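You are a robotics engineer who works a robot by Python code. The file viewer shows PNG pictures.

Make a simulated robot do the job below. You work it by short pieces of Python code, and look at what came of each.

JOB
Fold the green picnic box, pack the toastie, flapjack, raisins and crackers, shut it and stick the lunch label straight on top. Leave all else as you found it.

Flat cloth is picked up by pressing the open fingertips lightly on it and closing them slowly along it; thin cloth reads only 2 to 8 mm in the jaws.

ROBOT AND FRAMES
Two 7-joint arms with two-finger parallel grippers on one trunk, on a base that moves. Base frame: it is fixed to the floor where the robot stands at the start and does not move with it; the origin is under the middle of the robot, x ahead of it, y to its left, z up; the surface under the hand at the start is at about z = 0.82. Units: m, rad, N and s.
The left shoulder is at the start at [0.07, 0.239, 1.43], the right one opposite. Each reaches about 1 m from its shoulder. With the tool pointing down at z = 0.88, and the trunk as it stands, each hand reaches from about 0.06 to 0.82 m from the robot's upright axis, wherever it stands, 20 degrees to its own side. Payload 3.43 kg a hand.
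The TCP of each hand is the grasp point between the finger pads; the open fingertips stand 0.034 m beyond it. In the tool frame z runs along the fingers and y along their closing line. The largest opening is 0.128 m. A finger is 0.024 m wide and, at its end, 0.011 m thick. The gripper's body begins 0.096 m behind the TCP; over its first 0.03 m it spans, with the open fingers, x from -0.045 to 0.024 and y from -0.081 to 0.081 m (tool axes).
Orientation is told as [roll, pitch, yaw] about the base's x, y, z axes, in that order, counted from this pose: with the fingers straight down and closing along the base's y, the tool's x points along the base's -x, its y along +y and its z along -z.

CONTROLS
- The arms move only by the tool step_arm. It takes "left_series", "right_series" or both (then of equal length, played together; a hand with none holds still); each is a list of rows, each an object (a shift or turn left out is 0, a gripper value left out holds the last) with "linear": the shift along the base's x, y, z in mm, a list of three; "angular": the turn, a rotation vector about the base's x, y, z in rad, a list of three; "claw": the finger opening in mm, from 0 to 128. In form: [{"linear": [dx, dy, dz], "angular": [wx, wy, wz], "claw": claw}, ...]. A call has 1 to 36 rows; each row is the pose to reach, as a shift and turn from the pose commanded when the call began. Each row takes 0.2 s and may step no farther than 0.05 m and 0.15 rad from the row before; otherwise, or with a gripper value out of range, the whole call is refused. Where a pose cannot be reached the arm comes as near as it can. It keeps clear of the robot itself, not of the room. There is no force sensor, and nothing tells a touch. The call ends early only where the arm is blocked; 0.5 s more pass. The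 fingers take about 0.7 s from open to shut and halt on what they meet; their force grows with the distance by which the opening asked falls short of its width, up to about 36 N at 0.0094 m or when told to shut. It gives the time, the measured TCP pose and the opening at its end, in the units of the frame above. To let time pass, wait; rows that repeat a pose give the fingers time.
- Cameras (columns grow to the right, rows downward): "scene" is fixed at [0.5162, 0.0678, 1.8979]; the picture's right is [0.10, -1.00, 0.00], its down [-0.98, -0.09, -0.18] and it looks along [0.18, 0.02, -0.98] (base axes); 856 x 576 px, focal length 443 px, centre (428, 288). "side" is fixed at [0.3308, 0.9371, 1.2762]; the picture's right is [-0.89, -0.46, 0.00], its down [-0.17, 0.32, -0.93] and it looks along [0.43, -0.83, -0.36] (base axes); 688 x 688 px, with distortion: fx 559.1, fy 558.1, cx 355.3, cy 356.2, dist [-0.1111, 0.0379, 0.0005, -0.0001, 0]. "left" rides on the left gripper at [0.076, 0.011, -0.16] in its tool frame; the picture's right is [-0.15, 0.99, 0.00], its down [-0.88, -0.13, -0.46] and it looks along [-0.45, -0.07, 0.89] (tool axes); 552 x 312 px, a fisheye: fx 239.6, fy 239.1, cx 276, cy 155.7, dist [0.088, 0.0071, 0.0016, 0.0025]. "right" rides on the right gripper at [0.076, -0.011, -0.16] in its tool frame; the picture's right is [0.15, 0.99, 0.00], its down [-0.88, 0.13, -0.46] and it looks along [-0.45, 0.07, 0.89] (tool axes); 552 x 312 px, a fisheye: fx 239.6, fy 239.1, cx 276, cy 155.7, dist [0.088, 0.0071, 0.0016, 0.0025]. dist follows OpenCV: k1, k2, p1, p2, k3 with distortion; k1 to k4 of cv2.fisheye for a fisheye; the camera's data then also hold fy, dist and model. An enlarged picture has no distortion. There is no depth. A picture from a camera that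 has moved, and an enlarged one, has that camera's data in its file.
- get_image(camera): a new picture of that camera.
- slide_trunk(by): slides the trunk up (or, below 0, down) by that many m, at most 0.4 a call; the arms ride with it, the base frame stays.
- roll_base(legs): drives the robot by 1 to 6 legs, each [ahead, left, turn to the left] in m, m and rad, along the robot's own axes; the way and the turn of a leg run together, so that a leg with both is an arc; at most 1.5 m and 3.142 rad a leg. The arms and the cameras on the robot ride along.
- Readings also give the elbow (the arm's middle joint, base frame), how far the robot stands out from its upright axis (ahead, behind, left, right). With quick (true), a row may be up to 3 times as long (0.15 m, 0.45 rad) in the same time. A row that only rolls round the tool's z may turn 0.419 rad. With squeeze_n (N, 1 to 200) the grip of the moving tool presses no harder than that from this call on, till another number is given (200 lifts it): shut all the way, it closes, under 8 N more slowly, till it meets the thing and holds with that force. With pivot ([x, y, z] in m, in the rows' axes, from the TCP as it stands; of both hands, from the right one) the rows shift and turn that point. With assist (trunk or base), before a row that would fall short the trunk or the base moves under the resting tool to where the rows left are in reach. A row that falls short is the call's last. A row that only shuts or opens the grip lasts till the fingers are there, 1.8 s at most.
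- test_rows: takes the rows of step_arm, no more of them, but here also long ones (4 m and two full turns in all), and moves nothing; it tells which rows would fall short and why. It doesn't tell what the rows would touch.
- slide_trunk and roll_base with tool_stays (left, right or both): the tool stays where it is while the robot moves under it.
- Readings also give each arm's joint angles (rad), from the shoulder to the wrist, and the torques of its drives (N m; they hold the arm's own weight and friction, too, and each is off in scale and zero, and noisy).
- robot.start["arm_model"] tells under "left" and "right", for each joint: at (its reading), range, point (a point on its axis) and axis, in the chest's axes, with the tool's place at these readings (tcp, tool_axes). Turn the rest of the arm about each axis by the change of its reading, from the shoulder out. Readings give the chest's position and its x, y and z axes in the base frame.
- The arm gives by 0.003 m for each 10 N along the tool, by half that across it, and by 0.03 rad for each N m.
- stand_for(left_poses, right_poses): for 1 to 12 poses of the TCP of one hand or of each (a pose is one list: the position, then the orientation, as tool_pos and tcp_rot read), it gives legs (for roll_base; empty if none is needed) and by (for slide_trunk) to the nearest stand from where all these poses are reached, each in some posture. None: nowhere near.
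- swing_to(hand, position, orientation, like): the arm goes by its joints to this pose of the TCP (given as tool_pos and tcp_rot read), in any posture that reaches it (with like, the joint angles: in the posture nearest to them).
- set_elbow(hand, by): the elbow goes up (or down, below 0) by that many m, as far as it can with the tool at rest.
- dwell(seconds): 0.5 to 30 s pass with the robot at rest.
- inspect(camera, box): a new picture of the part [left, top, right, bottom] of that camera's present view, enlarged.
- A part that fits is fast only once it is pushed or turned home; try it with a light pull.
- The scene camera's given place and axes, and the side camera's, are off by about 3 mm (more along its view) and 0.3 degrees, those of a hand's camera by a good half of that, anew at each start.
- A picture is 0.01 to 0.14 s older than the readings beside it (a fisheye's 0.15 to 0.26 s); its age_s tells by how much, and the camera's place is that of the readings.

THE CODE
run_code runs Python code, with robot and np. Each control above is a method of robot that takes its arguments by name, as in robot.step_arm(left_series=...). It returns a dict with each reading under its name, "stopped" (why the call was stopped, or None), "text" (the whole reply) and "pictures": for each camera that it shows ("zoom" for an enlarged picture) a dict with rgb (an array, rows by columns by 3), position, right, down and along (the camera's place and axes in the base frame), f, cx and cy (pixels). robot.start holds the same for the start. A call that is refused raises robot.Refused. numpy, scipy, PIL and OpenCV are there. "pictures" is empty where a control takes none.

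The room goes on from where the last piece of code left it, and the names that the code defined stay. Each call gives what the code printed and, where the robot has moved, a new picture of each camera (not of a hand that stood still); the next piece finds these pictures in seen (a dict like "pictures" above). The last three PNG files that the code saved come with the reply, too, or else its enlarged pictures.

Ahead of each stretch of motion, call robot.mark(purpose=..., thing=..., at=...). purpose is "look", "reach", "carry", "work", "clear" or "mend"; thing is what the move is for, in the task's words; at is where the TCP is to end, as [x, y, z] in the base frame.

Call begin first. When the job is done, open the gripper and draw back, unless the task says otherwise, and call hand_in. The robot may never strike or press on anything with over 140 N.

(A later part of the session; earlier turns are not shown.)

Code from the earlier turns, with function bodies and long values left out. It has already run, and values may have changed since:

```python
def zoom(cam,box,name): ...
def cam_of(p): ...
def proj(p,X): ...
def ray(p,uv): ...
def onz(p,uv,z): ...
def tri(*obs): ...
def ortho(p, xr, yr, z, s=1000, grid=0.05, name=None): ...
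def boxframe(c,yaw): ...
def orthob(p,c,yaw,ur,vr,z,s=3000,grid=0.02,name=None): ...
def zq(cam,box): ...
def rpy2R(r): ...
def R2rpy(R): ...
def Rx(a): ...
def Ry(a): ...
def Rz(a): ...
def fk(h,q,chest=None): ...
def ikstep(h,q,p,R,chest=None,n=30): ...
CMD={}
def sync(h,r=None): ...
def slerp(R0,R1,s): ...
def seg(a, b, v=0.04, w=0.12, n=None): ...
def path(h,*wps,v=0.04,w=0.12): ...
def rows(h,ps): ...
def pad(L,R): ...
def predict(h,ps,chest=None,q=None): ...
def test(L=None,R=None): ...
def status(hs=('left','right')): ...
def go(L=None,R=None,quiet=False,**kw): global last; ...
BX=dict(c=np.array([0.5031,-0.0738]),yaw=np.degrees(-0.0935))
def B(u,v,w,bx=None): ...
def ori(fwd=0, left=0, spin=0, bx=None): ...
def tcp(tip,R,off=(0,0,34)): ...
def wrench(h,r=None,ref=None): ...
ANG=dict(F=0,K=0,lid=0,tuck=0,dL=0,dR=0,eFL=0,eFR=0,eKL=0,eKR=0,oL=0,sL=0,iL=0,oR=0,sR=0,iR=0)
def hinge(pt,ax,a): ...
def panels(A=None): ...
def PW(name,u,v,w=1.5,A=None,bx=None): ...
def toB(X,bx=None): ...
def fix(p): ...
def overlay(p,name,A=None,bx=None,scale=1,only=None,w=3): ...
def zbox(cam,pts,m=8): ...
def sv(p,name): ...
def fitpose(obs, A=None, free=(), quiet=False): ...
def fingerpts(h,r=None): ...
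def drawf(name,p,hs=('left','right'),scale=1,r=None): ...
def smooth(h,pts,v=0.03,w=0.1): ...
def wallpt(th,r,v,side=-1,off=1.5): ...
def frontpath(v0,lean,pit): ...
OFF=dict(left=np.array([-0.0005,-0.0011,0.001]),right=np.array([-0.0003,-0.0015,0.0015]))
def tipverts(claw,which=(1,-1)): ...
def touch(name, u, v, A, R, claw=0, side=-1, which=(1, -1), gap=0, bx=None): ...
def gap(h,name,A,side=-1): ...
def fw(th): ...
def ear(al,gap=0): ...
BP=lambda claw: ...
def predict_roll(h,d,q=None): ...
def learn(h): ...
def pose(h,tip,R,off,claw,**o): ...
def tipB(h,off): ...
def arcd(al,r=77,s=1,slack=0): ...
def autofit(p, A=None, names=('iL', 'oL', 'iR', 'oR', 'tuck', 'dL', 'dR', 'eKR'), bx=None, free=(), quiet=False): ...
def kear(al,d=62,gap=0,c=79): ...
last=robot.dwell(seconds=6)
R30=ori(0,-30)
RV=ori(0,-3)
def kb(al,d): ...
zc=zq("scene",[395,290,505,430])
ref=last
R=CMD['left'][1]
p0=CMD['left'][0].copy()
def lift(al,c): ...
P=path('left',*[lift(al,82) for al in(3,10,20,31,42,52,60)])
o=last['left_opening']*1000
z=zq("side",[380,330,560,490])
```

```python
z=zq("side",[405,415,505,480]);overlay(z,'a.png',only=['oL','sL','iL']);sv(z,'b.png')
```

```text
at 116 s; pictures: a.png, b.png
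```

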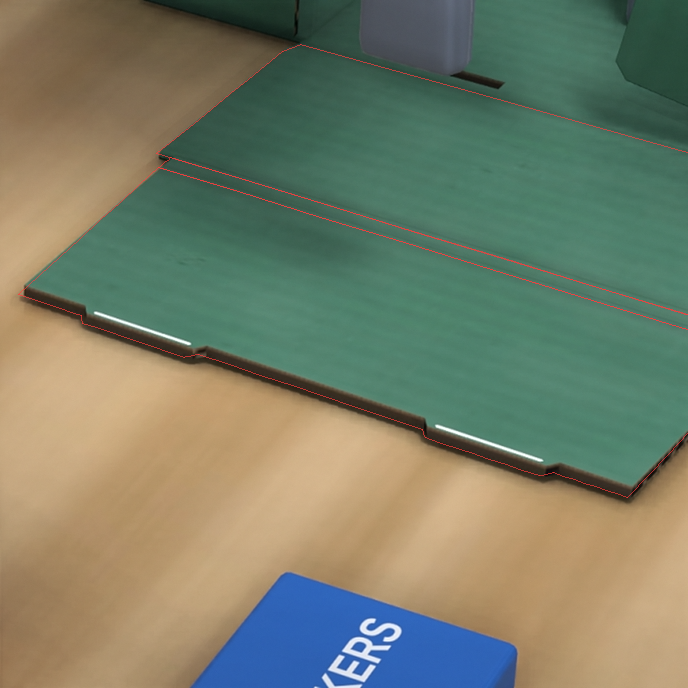

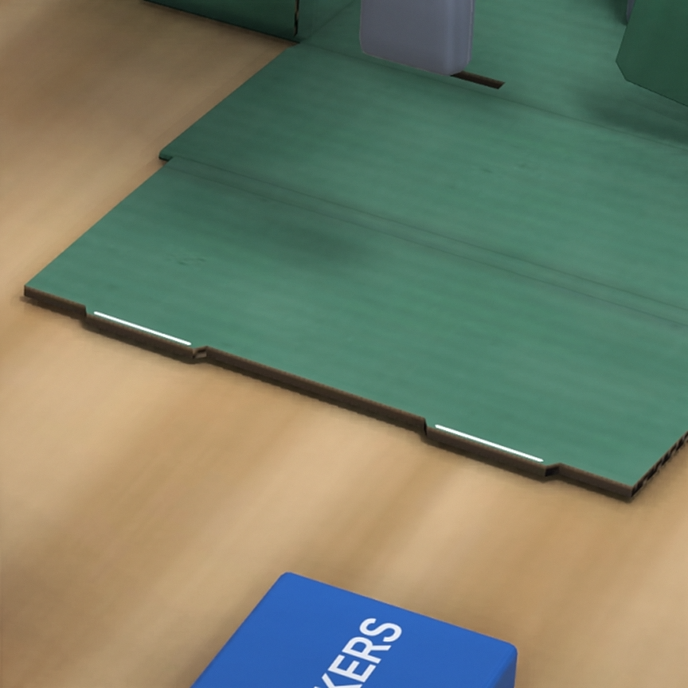

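```python
P=path('left',pose('left',B(1,288,30),RV,BP(104),104,n=2),pose('left',B(1,291,8),RV,BP(104),104,n=1),pose('left',B(1,289.5,-0.7),RV,BP(104),104,n=2))
robot.mark(purpose="mend",thing="green picnic box left side wall",at=P[-1][0].tolist())
go(P,squeeze_n=200);print(tipB('left',BP(104)),wrench('left',ref=ref))
P=path('left',(CMD['left'][0],None,80))
go(P,squeeze_n=4);o=last['left_opening']*1000;print(tipB('left',BP(o)),wrench('left',ref=ref))
R=CMD['left'][1];p0=CMD['left'][0].copy()
P=path('left',*[lift(al,76) for al in(1.5,4,9,15)])
go(P,squeeze_n=4);o=last['left_opening']*1000;print(tipB('left',BP(o)),wrench('left',ref=ref))
z=sv(zq("left",[300,90,370,150]),'a.png')
z=zq("side",[405,405,505,480]);overlay(z,'b.png',dict(sL=7.5,iL=7.5),only=['oL','sL','iL'])
```

```text
left pos [0.5396 0.1601 0.857 ] err mm [0.7 0.1 1.9] rot err [ 0.004 -0.001 -0.001] open 0.1045 elbow [0.5087, 0.4819, 1.2315] q [ 1.11  0.21 -1.91  1.59  1.08 -1.14  1.43]
t 116.9 out [0.546, 0.299, 0.37, 0.529] base [0.0611, 0.1839, -0.001] chest [0.063, 0.1809, 1.4314]
[  1.0117 289.2954   0.7441] [ 0.8819 -1.3323 -4.1625]
left pos [0.5398 0.1606 0.8564] err mm [0.9 0.6 1.3] rot err [ 0.013 -0.002  0.002] open 0.0898 elbow [0.5076, 0.4765, 1.2325] q [ 1.11  0.2  -1.91  1.59  1.08 -1.15  1.43]
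t 122.1 out [0.546, 0.299, 0.37, 0.529] base [0.0611, 0.1839, -0.003] chest [0.0634, 0.1823, 1.4303]
[  1.0063 283.0487   0.8752] [ 0.2501 -6.3262 -3.8686]
left pos [0.5399 0.16   0.8761] err mm [1.4 2.6 0.5] rot err [ 0.007 -0.003  0.003] open 0.0899 elbow [0.5123, 0.4821, 1.2428] q [ 1.13  0.22 -1.89  1.64  1.09 -1.18  1.45]
t 123.6 out [0.549, 0.299, 0.373, 0.529] base [0.0611, 0.1839, -0.003] chest [0.0639, 0.1824, 1.4303]
[  1.2133 282.302   20.3124] [-1.2767 -6.4786  0.9112]
at 125 s; pictures: scene, left, side, a.png, b.png
```

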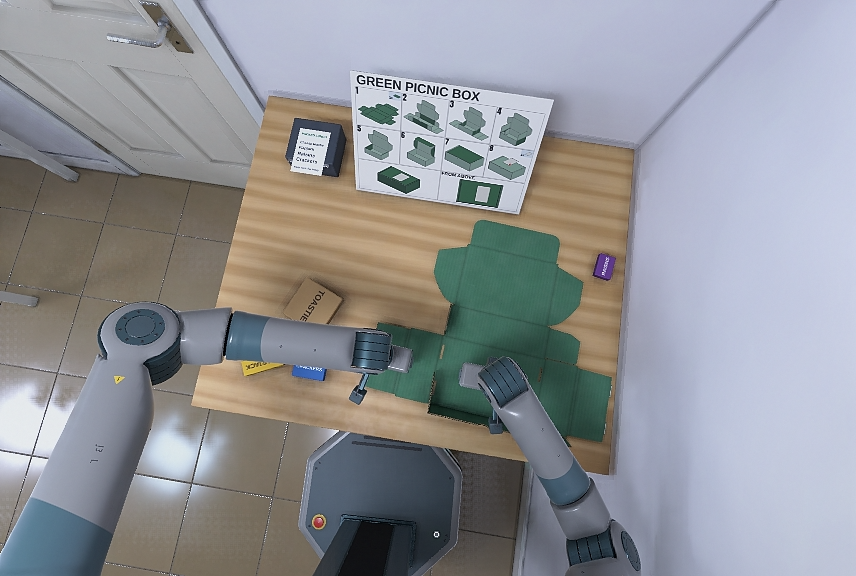

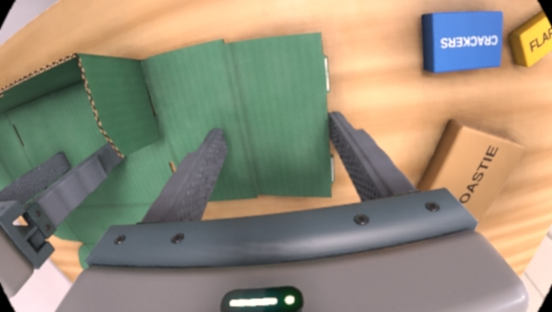

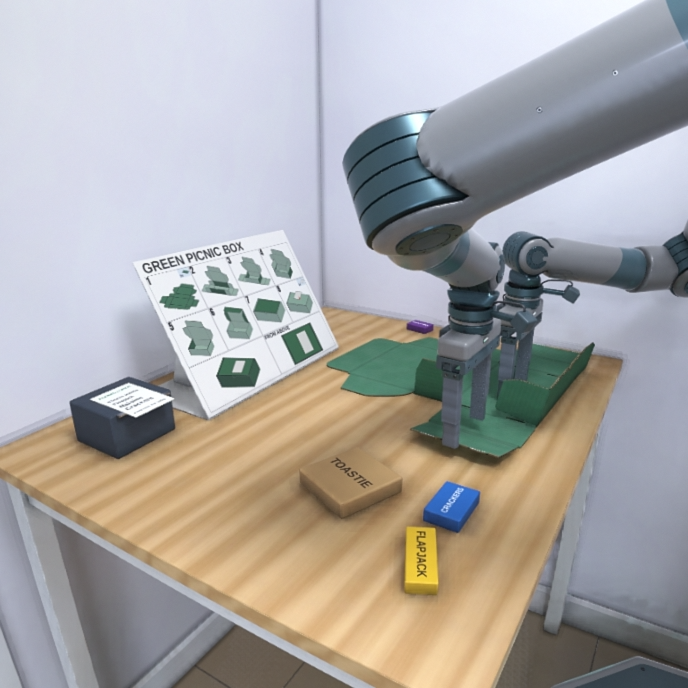

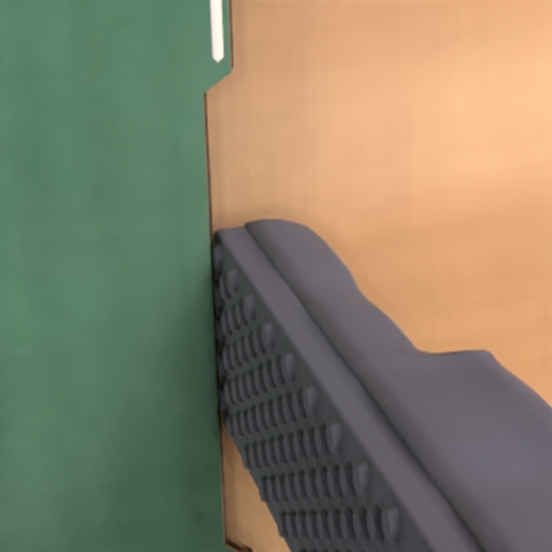

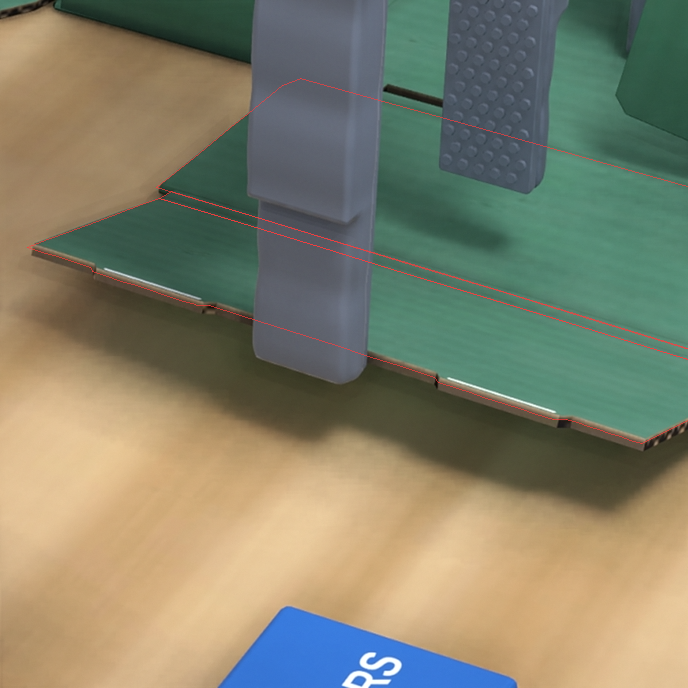

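```python
P=path('left',*[lift(al,76) for al in(23,32,41,50,58)])
robot.mark(purpose="work",thing="green picnic box left inner wall",at=P[-1][0].tolist())
go(P,squeeze_n=4);o=last['left_opening']*1000;print(tipB('left',BP(o)))
z=zq("side",[380,330,560,490]);overlay(z,'a.png',dict(sL=30,iL=30),only=['oL','sL','iL']);zs=z
overlay(robot.get_image(camera='left')['pictures']['left'],'b.png',dict(sL=30,iL=30),scale=2,only=['oL','sL','iL'])
```

```text
left pos [0.5343 0.1216 0.9227] err mm [ 0.3 -1.5  0.3] rot err [0.006 0.002 0.002] open 0.0754 elbow [0.5286, 0.453, 1.2638] q [ 1.19  0.15 -1.85  1.68  1.15 -1.25  1.51]
t 127.7 out [0.554, 0.299, 0.34, 0.529] base [0.0611, 0.1839, -0.003] chest [0.0639, 0.181, 1.4308]
[  0.5915 236.1847  67.1665]
at 128 s; pictures: scene, left, side, a.png, b.png
```

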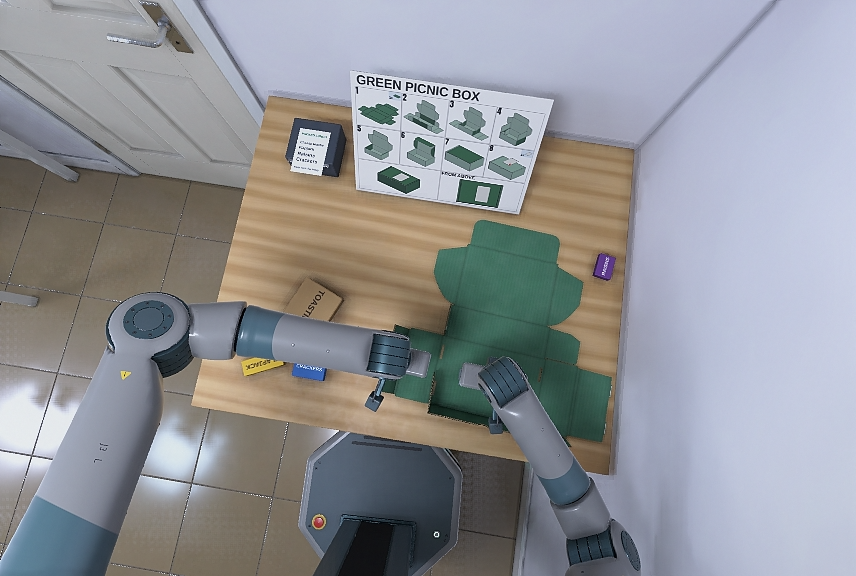

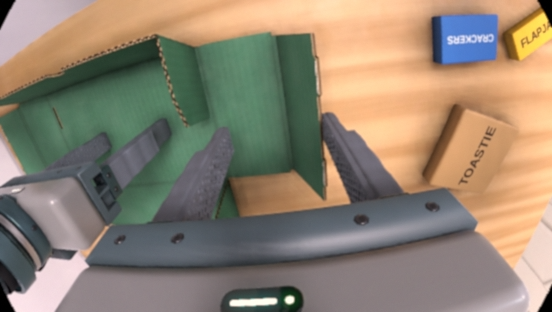

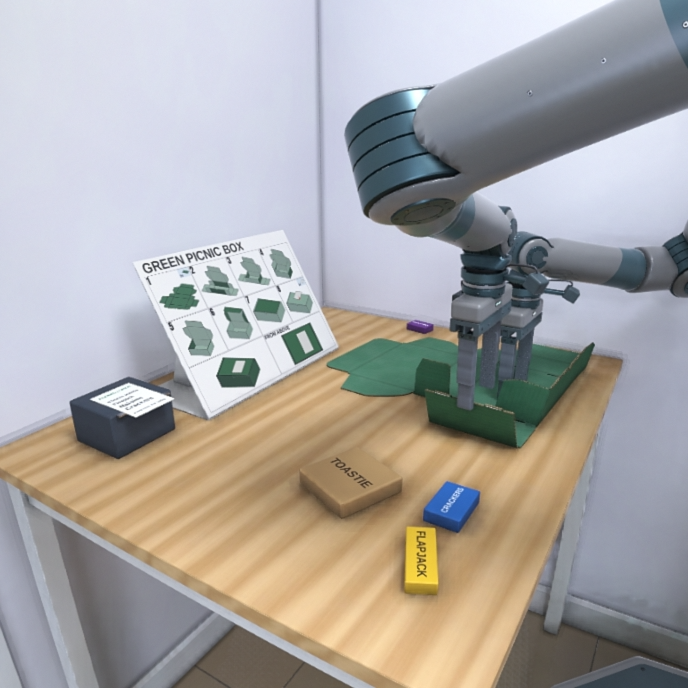

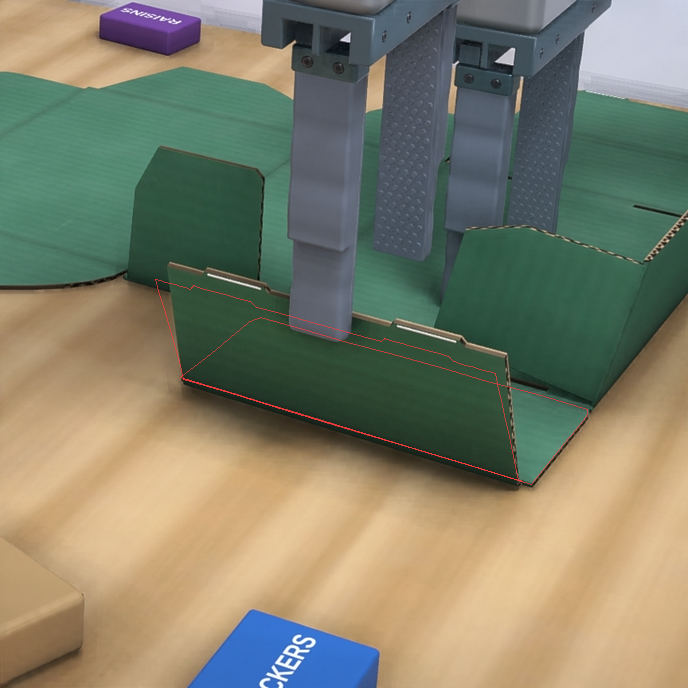

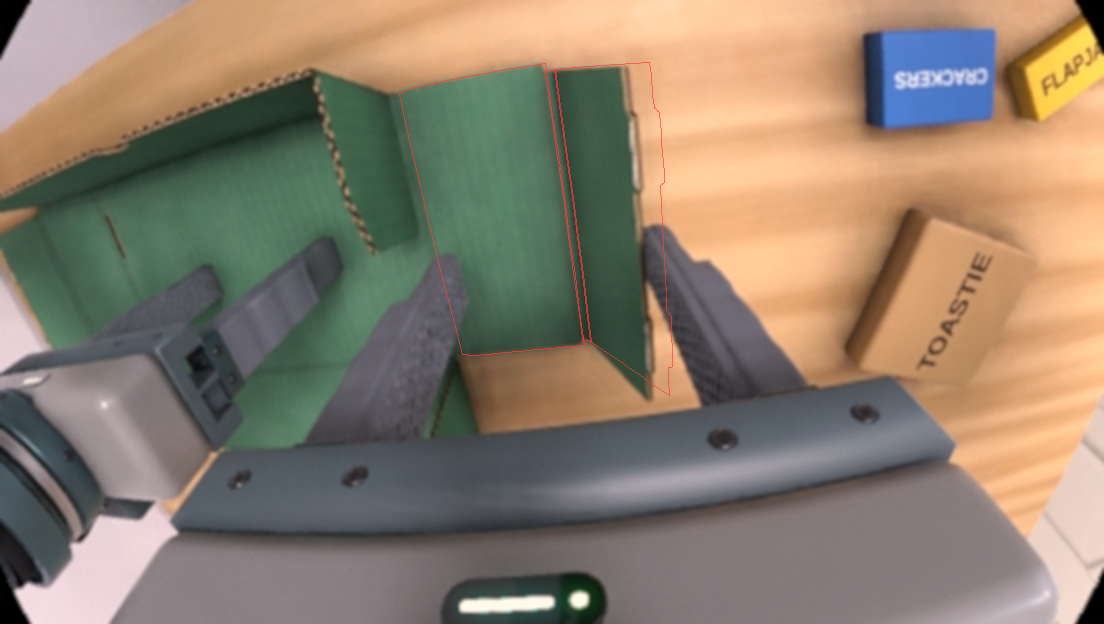

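```python
learn('left')
R0=ori(0,-2)
TIP=(0,0,34)
P=path('left',pose('left',B(0,233,58),R0,BP(68),68,n=1),pose('left',B(0,226,48),R0,BP(42),42,n=1),pose('left',B(0,218,43),R0,BP(16),16,n=1),pose('left',B(0,211,42),R0,TIP,0,n=1),pose('left',B(0,211,42),R0,TIP,0,n=1))
robot.mark(purpose="reach",thing="green picnic box left inner wall",at=P[-1][0].tolist())
go(P,squeeze_n=20);print(tipB('left',TIP))
z=zq("side",[380,330,560,490]);overlay(z,'a.png',dict(sL=44,iL=44),only=['oL','sL','iL']);zs=z
overlay(robot.get_image(camera='left')['pictures']['left'],'b.png',dict(sL=44,iL=44),scale=2,only=['oL','sL','iL'])
```

```text
left pos [0.5349 0.1339 0.8963] err mm [ 0.1 -1.2  0.9] rot err [ 0.001 -0.     0.003] open 0.0427 elbow [0.5196, 0.461, 1.2483] q [ 1.16  0.17 -1.87  1.64  1.11 -1.23  1.48]
t 129.2 out [0.551, 0.299, 0.348, 0.529] base [0.0611, 0.1839, -0.003] chest [0.0638, 0.1811, 1.4308]
[ -0.2517 211.2403  42.5197]
at 131 s; pictures: scene, left, side, a.png, b.png
```

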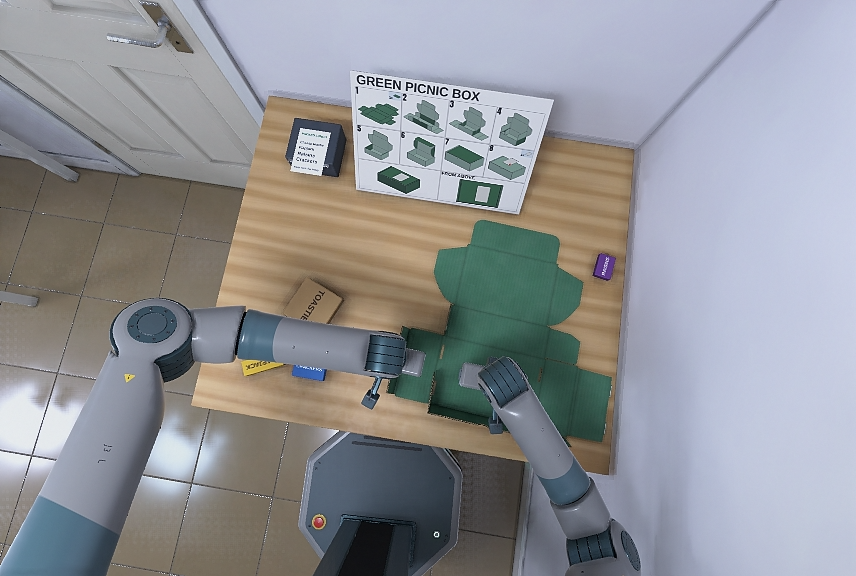

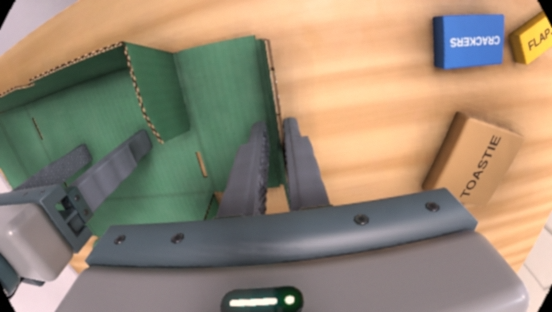

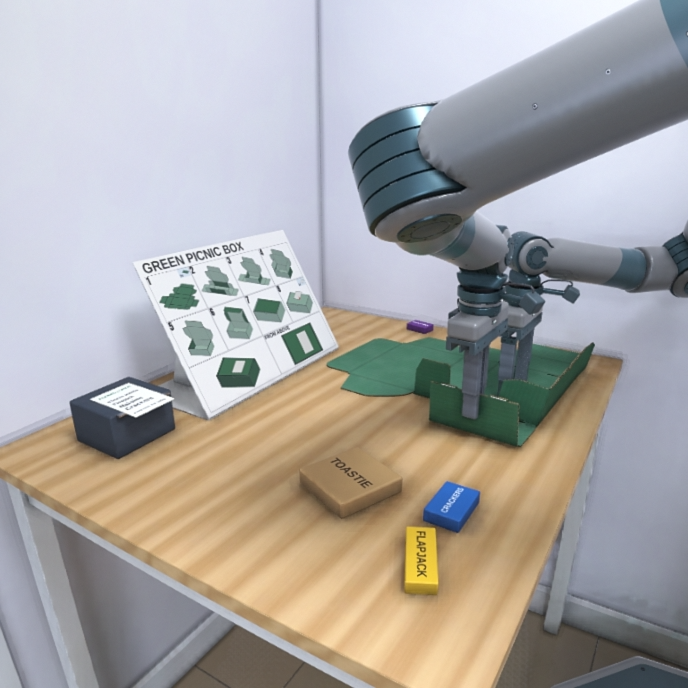

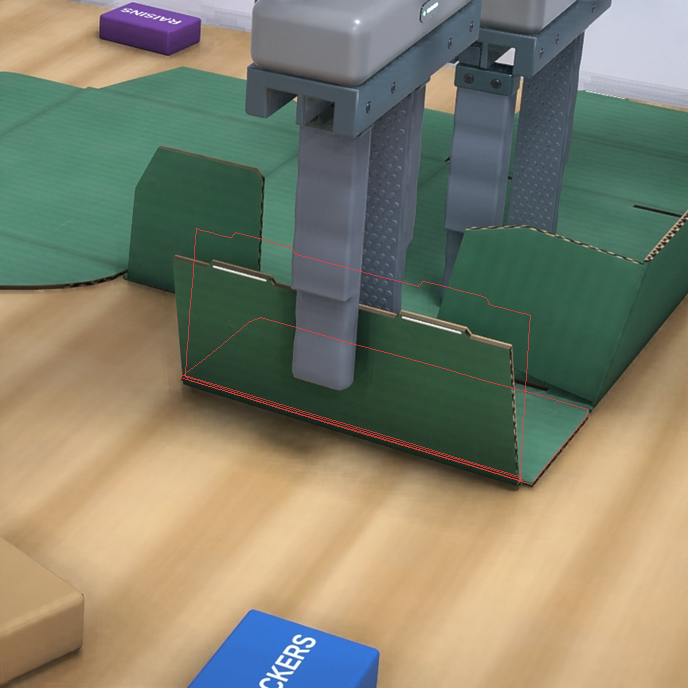

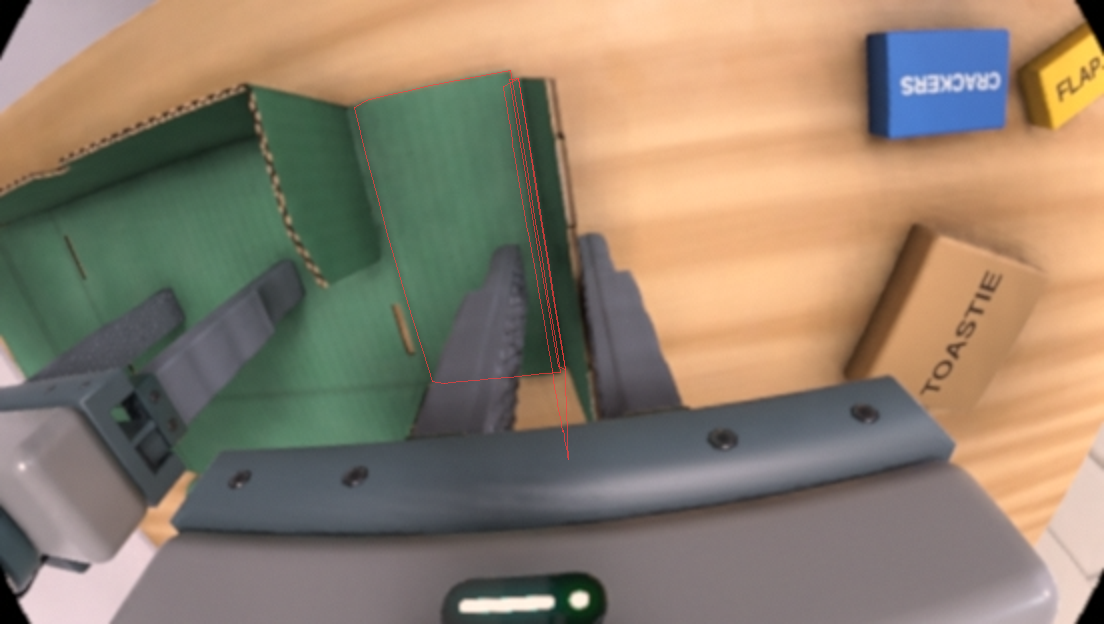

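```python
last=robot.dwell(seconds=1);status(['left'])
if last['left_opening']>0.006:
    go(path('left',(CMD['left'][0],None,0)),squeeze_n=200)
z=zq("side",[380,330,560,490]);overlay(z,'a.png',dict(sL=44,iL=44),only=['oL','sL','iL']);zs=z
```

```text
left pos [0.5356 0.1337 0.8964] err mm [ 0.8 -1.4  1. ] rot err [-0.012  0.002  0.002] open 0.002 elbow [0.5223, 0.4603, 1.2464] q [ 1.15  0.17 -1.87  1.65  1.11 -1.22  1.48]
t 131.7 out [0.551, 0.299, 0.349, 0.53] base [0.0611, 0.1839, -0.003] chest [0.0637, 0.1805, 1.4308]
at 132 s; pictures: scene, left, side, a.png
```

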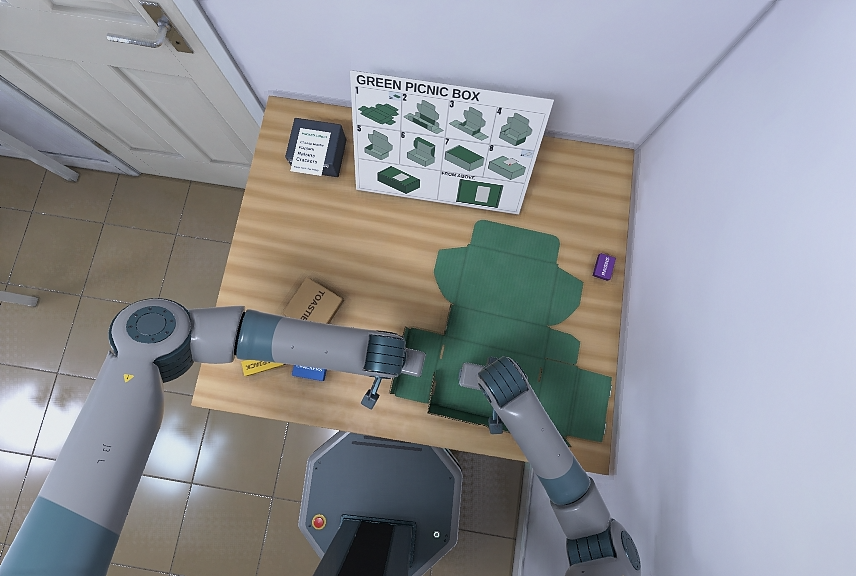

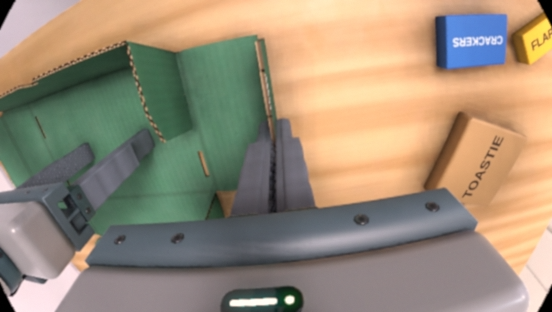

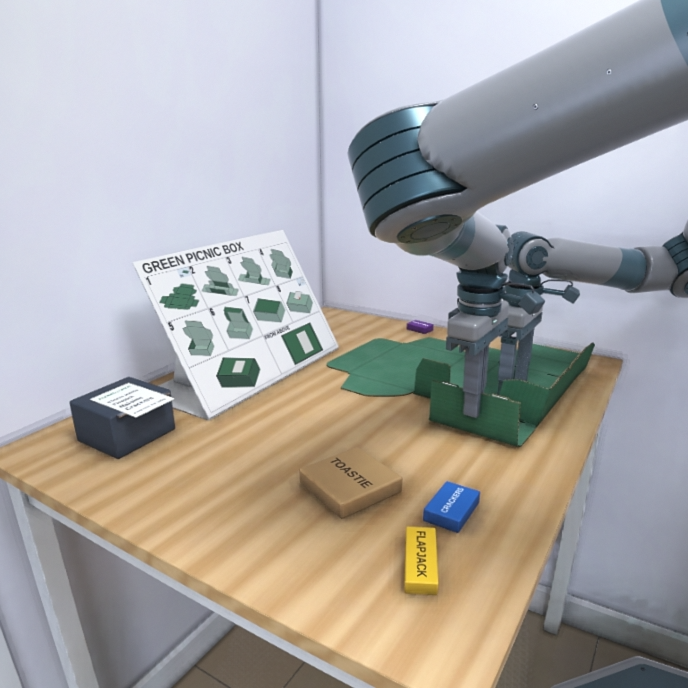

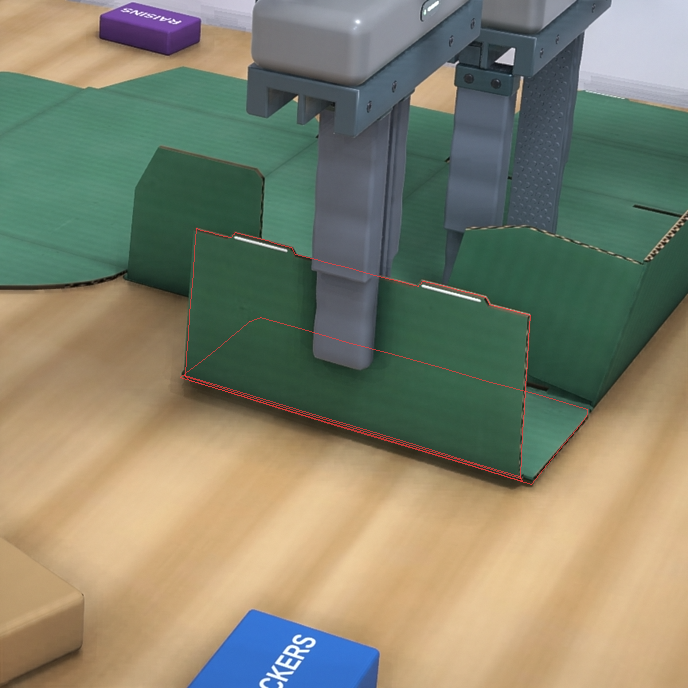

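```python
def frame(name,A,bx=None):
    T,_=panels(A);bx=bx or BX;M=np.eye(4);M[:3,:3]=Rz(bx['yaw'])@T[name][:3,:3];M[:3,3]=B(*T[name][:3,3],bx=bx);return M
def grab(h,name,A):
    H=np.eye(4);H[:3,:3]=CMD[h][1];H[:3,3]=CMD[h][0];return np.linalg.inv(frame(name,A))@H
def held(G,name,A,c=0,bx=None,n=1,dz=0):
    H=frame(name,A,bx)@G;return (H[:3,3]+[0,0,dz],H[:3,:3],c,dict(n=n))
GI=grab('left','iL',dict(sL=44,iL=44))
def fl(th,psi): return dict(oL=th,sL=(psi-th)/2,iL=(psi-th)/2)
P=path('left',*[held(GI,'iL',fl(t,88-10*(t/89)**2)) for t in(8,20,33,46,59,71,81,89)])
test(P)
robot.mark(purpose="work",thing="green picnic box left side wall",at=P[-1][0].tolist())
go(P)
z=zq("side",[400,300,600,480]);overlay(z,'a.png',fl(89,78),only=['oL','sL','iL','F']);zs=z
```

```text
n rows 8 every row is in reach
left pred q [ 1.2   0.14 -1.75  1.72  1.19 -1.2   1.51] err 0.0002 elbow end [0.5266 0.4464 1.2734] y range 0.446 0.461
left pos [0.5274 0.0661 0.9747] err mm [ 1.7 -0.4  0.4] rot err [ 0.007 -0.001  0.001] open 0.002 elbow [0.5322, 0.4455, 1.2741] q [ 1.21  0.13 -1.76  1.73  1.18 -1.2   1.53]
t 133.8 out [0.556, 0.299, 0.325, 0.53] base [0.0611, 0.184, -0.001] chest [0.0645, 0.1804, 1.4307]
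at 134 s; pictures: scene, left, side, a.png
```

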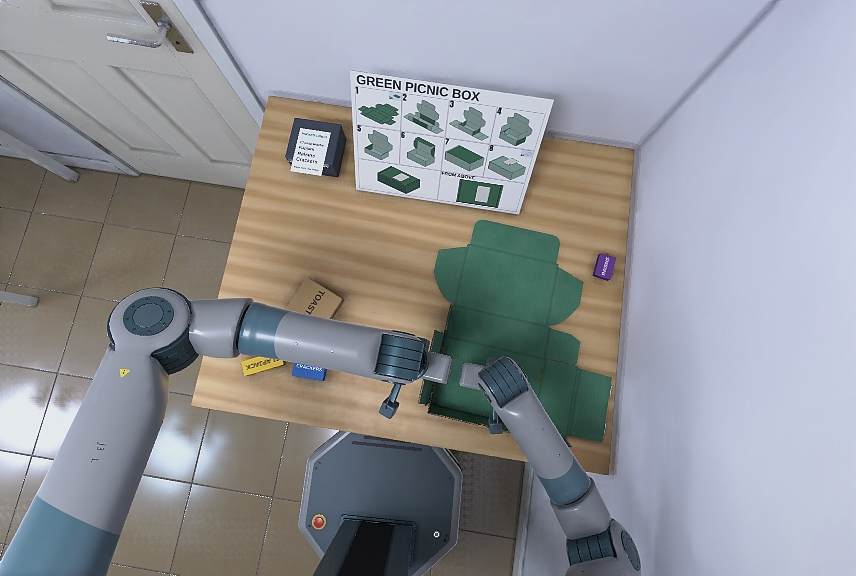

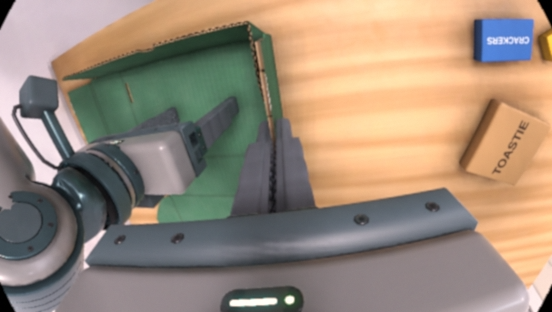

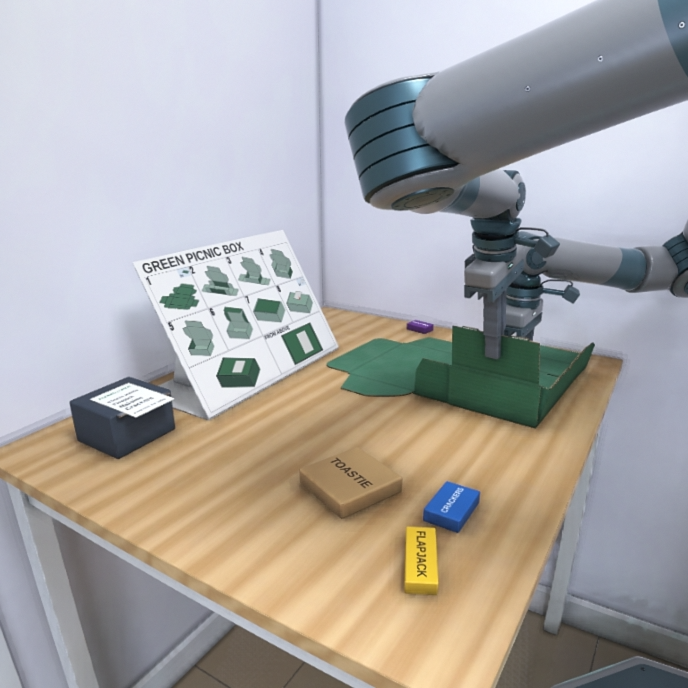

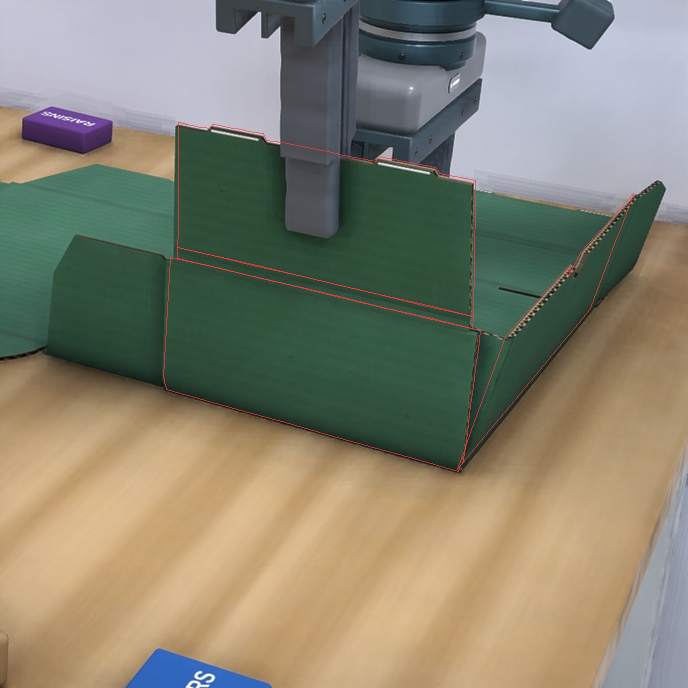

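```python
last=robot.dwell(seconds=5)
P=path('left',*[held(GI,'iL',fl(t,p)) for t,p in((80,80),(67,83),(56,86),(50,87))])
OFF['right']=np.array([0.0,-0.001,0.0])
p=CMD['right'][0];PR=path('right',(p,None,90,dict(n=1)),(p+[0,0,0.003],None,90,dict(n=1)),(p+[0,0,0.012],None,90,dict(n=1)),(p+[0,0,0.025],None,90,dict(n=1)))
robot.mark(purpose="work",thing="green picnic box left side wall",at=P[-1][0].tolist())
go(P,PR);learn('right')
BX0=dict(BX);BX1=dict(c=np.array([0.50,0.095]),yaw=-3.0)
W=[]
for s in(0.04,0.15,0.32,0.5,0.68,0.85,0.96,1):
    W.append(held(GI,'iL',fl(50,87),bx=dict(c=BX0['c']+(BX1['c']-BX0['c'])*s,yaw=BX0['yaw']+(BX1['yaw']-BX0['yaw'])*s)))
P=path('left',*W)
BX.update(BX1)
BM=lambda claw:(0,-claw/2,34)
RVr=ori(0,3)
PR=path('right',pose('right',B(116,-215,30),RVr,BM(104),104,n=8))
test(P,PR)
robot.mark(purpose="carry",thing="green picnic box",at=P[-1][0].tolist())
go(P,PR)
zf=zq("scene",[310,195,600,480]);bx=autofit(zf,names=('iR','oR','tuck','dL','dR','eKR'));overlay(zf,'a.png',fl(50,87),bx)
```

```text
left pos [0.532  0.1056 0.9566] err mm [ 1.  -0.6 -0.6] rot err [-0.003  0.001 -0.   ] open 0.002 elbow [0.5361, 0.4459, 1.2813] q [ 1.24  0.14 -1.83  1.73  1.19 -1.28  1.55]
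right pos [ 0.5112 -0.0682  0.8726] err mm [ 1.7 -1.9 -0.4] rot err [-0.    -0.001  0.   ] open 0.09 elbow [0.2368, -0.266, 1.0689] q [ 0.21  0.55 -0.58  1.93  0.59 -1.77  0.78]
t 140.8 out [0.559, 0.299, 0.329, 0.532] base [0.0611, 0.1839, -0.003] chest [0.0669, 0.1809, 1.4311]
n rows 8 every row is in reach
left pred q [ 1.25  0.54 -1.89  2.03  1.1  -1.23  1.56] err 0.0001 elbow end [0.4933 0.6109 1.3029] y range 0.451 0.611
right pred q [ 0.41  0.49 -0.57  1.67  0.67 -1.72  0.61] err 0.0002 elbow end [ 0.3089 -0.2463  1.0877] y range -0.263 -0.246
left pos [0.5098 0.2775 0.9552] err mm [ 0.6 -1.7 -2. ] rot err [ 0.005  0.003 -0.004] open 0.002 elbow [0.4978, 0.6079, 1.2985] q [ 1.25  0.53 -1.88  2.04  1.09 -1.24  1.57]
right pos [ 0.6055 -0.0749  0.8878] err mm [-0.  -1.1  0.9] rot err [-0.004  0.001 -0.002] open 0.1043 elbow [0.3067, -0.2439, 1.0881] q [ 0.4   0.5  -0.56  1.68  0.67 -1.73  0.62]
t 143.2 out [0.599, 0.299, 0.505, 0.515] base [0.0611, 0.1839, -0.001] chest [0.0675, 0.1827, 1.4303]
{'c': array([0.4999, 0.0945]), 'yaw': np.float64(-3.3251802763744496)} 77 rms 0.29
at 143 s; pictures: scene, right, left, side, a.png
```

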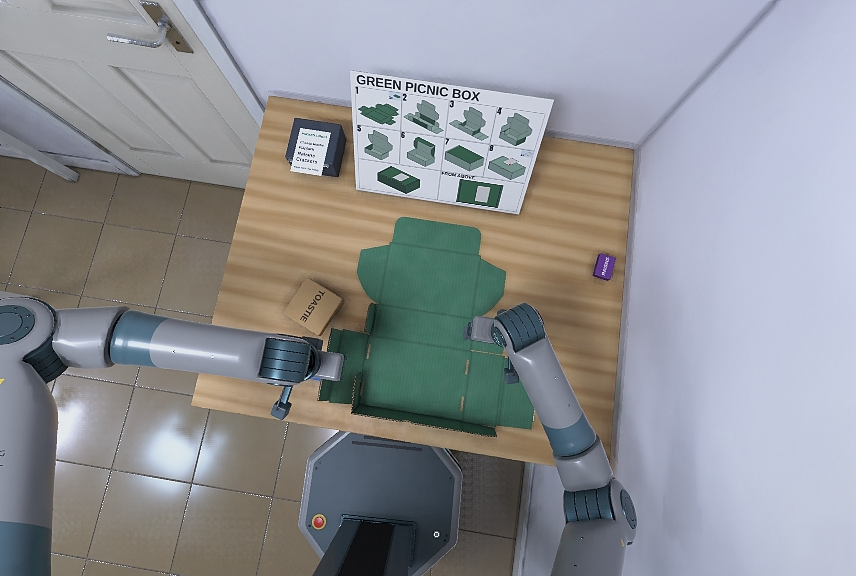

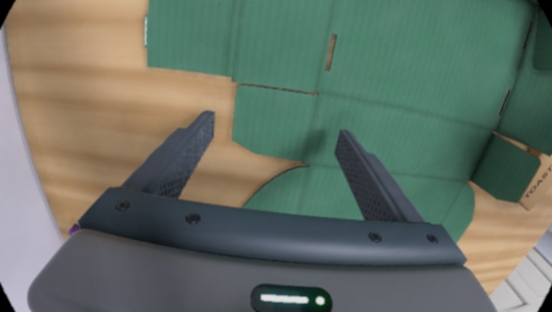

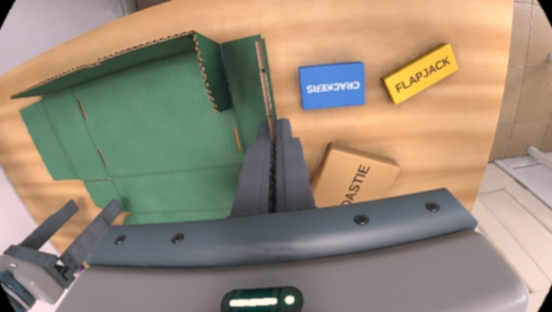

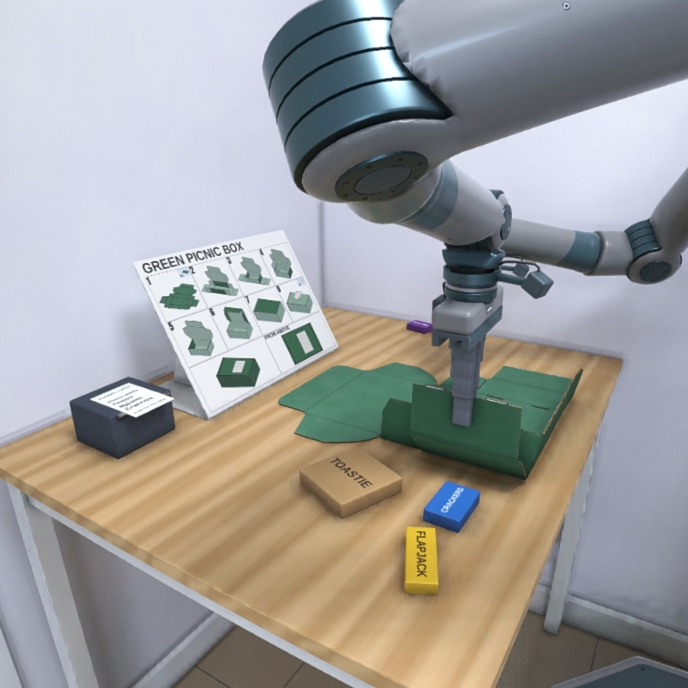

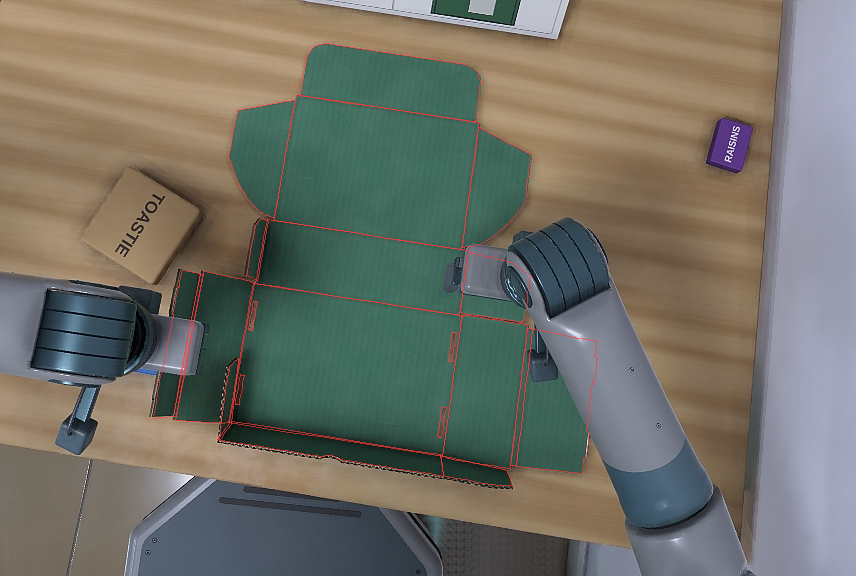

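```python
BX.update(bx);learn('right');OFF['left']=np.array([0.0008,-0.001,0.0003])
R0=ori()
p=CMD['left'][0]
P=path('left',(p,None,24,dict(n=1)),(p+[0,0,0.03],None,30,dict(n=1)),pose('left',B(0,165,162),R0,TIP,36,n=1),pose('left',B(2,120,165),R0,TIP,45,n=1),pose('left',B(4,78,148),R0,TIP,60,n=1),pose('left',B(5,50,112),R0,TIP,75,n=1),pose('left',B(5,40,68),R0,TIP,90,n=1),pose('left',B(5,40,25),R0,TIP,90,n=1),pose('left',B(5,40,7),R0,TIP,90,n=1),pose('left',B(5,40,1),R0,TIP,90,n=1),pose('left',B(5,40,-4.5),R0,TIP,90,n=1))
RVr=ori(0,3)
PR=path('right',pose('right',B(116,-206,7),RVr,BM(104),104,n=11))
test(P,PR)
robot.mark(purpose="reach",thing="green picnic box",at=P[-1][0].tolist())
go(P,PR,squeeze_n=200);learn('right');print(tipB('right',BM(104)),tipB('left',TIP))
zf=zq("scene",[310,195,600,480]);bx=autofit(zf,names=('iR','oR','tuck','dL','dR','eKR'));overlay(zf,'a.png',fl(50,87),bx)
z=zq("right",[170,80,270,170]);overlay(z,'b.png',bx=bx);drawf('b.png',z,['right'])
```

```text
n rows 11 every row is in reach
left pred q [ 1.09  0.13 -1.93  1.6   1.04 -1.2   1.6 ] err 0.0001 elbow end [0.5061 0.4447 1.2213] y range 0.445 0.616
right pred q [ 0.4   0.47 -0.58  1.61  0.64 -1.67  0.6 ] err 0.0001 elbow end [ 0.3069 -0.2361  1.0812] y range -0.245 -0.236
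left pos [0.5046 0.1343 0.8571] err mm [-1.8 -0.8  8.1] rot err [-0.001  0.     0.002] open 0.0897 elbow [0.5072, 0.4477, 1.2246] q [ 1.1   0.13 -1.93  1.62  1.04 -1.22  1.62]
right pos [ 0.6079 -0.067   0.8618] err mm [ 1.2 -0.3 -0.7] rot err [-0.004 -0.001  0.004] open 0.1043 elbow [0.3058, -0.2375, 1.0823] q [ 0.4   0.47 -0.58  1.62  0.65 -1.67  0.6 ]
t 146.2 out [0.6, 0.299, 0.335, 0.504] base [0.061, 0.184, -0.001] chest [0.0645, 0.1826, 1.4302]
[ 117.4006 -205.2512    5.5441] [ 2.3592 39.9924  3.3   ]
{'c': array([0.4999, 0.0941]), 'yaw': np.float64(-3.2796051730034788)} 76 rms 0.23
at 146 s; pictures: scene, right, left, side, a.png, b.png
```

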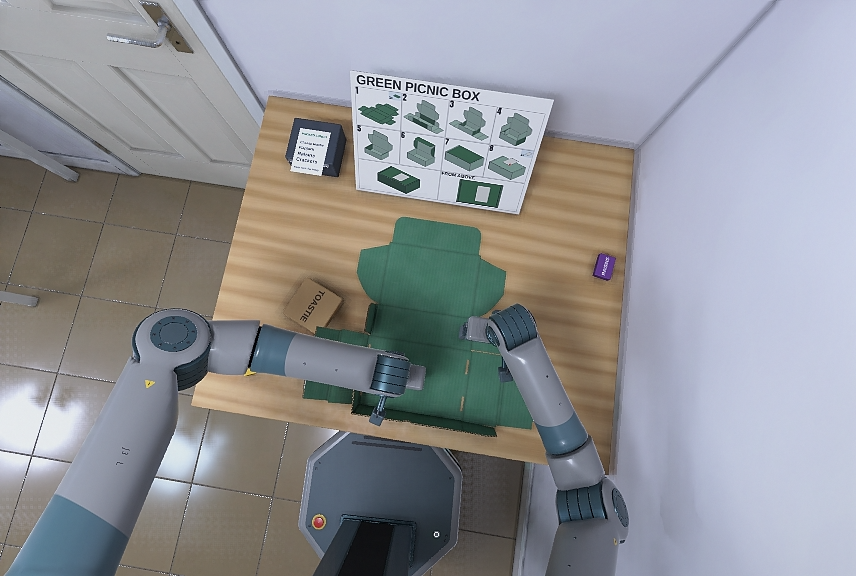

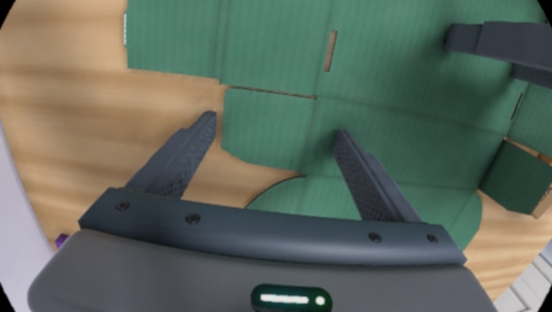

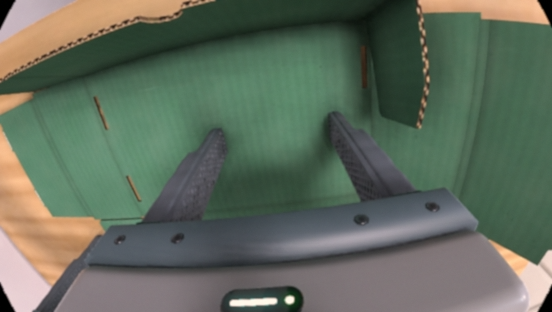

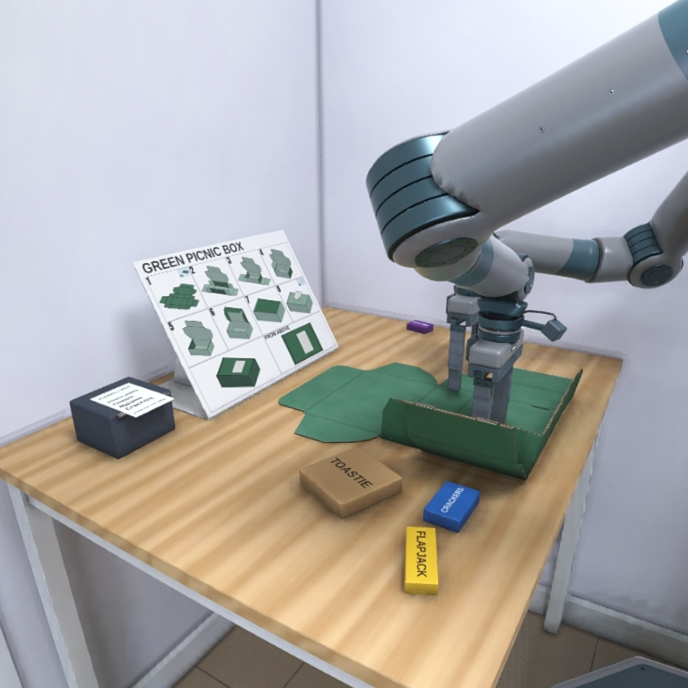

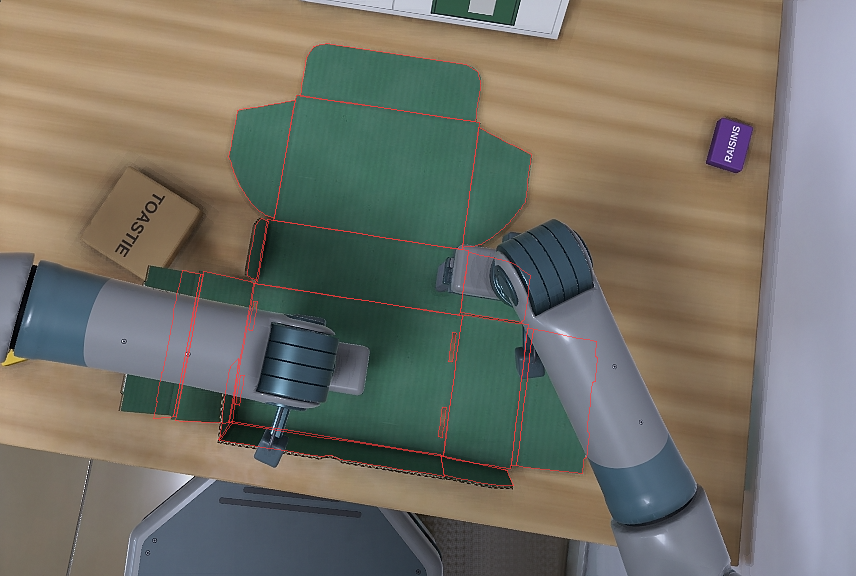

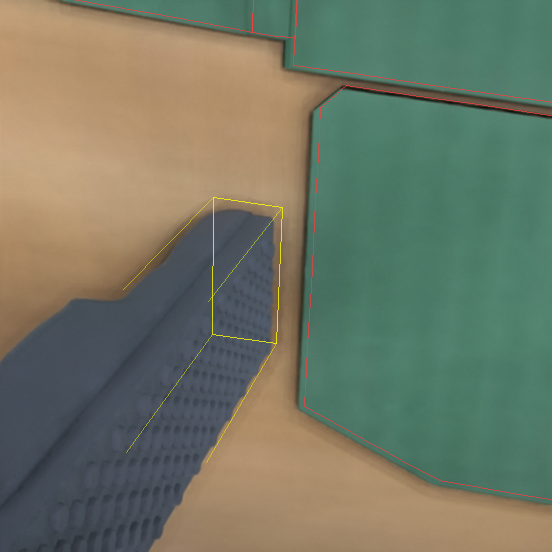

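```python
BX.update(bx);ANG.update(fl(50,66))
ref=last
RVr=ori(0,2.8)
P=path('right',pose('right',B(116,-203.5,-0.9),RVr,BM(104),104,n=2))
robot.mark(purpose="reach",thing="green picnic box right back ear",at=P[-1][0].tolist())
go(R=P);print(tipB('right',BM(104)),wrench('right',ref=ref))
go(R=path('right',(CMD['right'][0],None,80)),squeeze_n=4);o=last['right_opening']*1000;print(tipB('right',BM(o)),wrench('right',ref=ref))
R=CMD['right'][1];p0=CMD['right'][0].copy();c1=o-12
def liftR(al,c,r=77): return (p0+arcd(al,r=r,s=-1),R,c,dict(n=1))
P=path('right',*[liftR(al,c1) for al in(1.5,4,8,13)])
robot.mark(purpose="work",thing="green picnic box right back ear",at=P[-1][0].tolist())
go(R=P,squeeze_n=4);o=last['right_opening']*1000;print(tipB('right',BM(o)),wrench('right',ref=ref))
z=zq("right",[170,70,290,190]);overlay(z,'b.png',dict(eKR=13))
```

```text
right pos [ 0.6062 -0.0671  0.8575] err mm [ 0.5 -1.9  1.4] rot err [-0.001 -0.001  0.003] open 0.1035 elbow [0.3066, -0.2347, 1.0804] q [ 0.4   0.47 -0.59  1.61  0.64 -1.66  0.6 ]
t 146.9 out [0.6, 0.299, 0.335, 0.502] base [0.0611, 0.1839, -0.003] chest [0.0645, 0.1826, 1.4301]
[ 115.5597 -205.207     1.2441] [-1.022  -1.5818 -1.7071]
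right pos [ 0.607  -0.0706  0.8559] err mm [ 1.3 -5.4 -0.2] rot err [-0.016  0.001 -0.002] open 0.0881 elbow [0.3066, -0.2347, 1.0804] q [ 0.4   0.47 -0.59  1.61  0.63 -1.67  0.6 ]
t 152.0 out [0.6, 0.299, 0.335, 0.503] base [0.0611, 0.1839, -0.003] chest [0.0645, 0.1803, 1.4309]
[ 116.2836 -201.2513    0.6651] [-0.2912  5.8051 -2.4763]
right pos [ 0.6072 -0.0682  0.8739] err mm [ 1.4 -5.   0.4] rot err [-0.016  0.001 -0.002] open 0.0882 elbow [0.3094, -0.2407, 1.0836] q [ 0.41  0.48 -0.58  1.65  0.64 -1.71  0.62]
t 153.5 out [0.6, 0.299, 0.335, 0.505] base [0.0611, 0.1839, -0.003] chest [0.0647, 0.1801, 1.4309]
[ 116.3459 -198.8938   18.6635] [-2.7212  6.3725  1.3008]
at 154 s; pictures: scene, right, side, b.png
```

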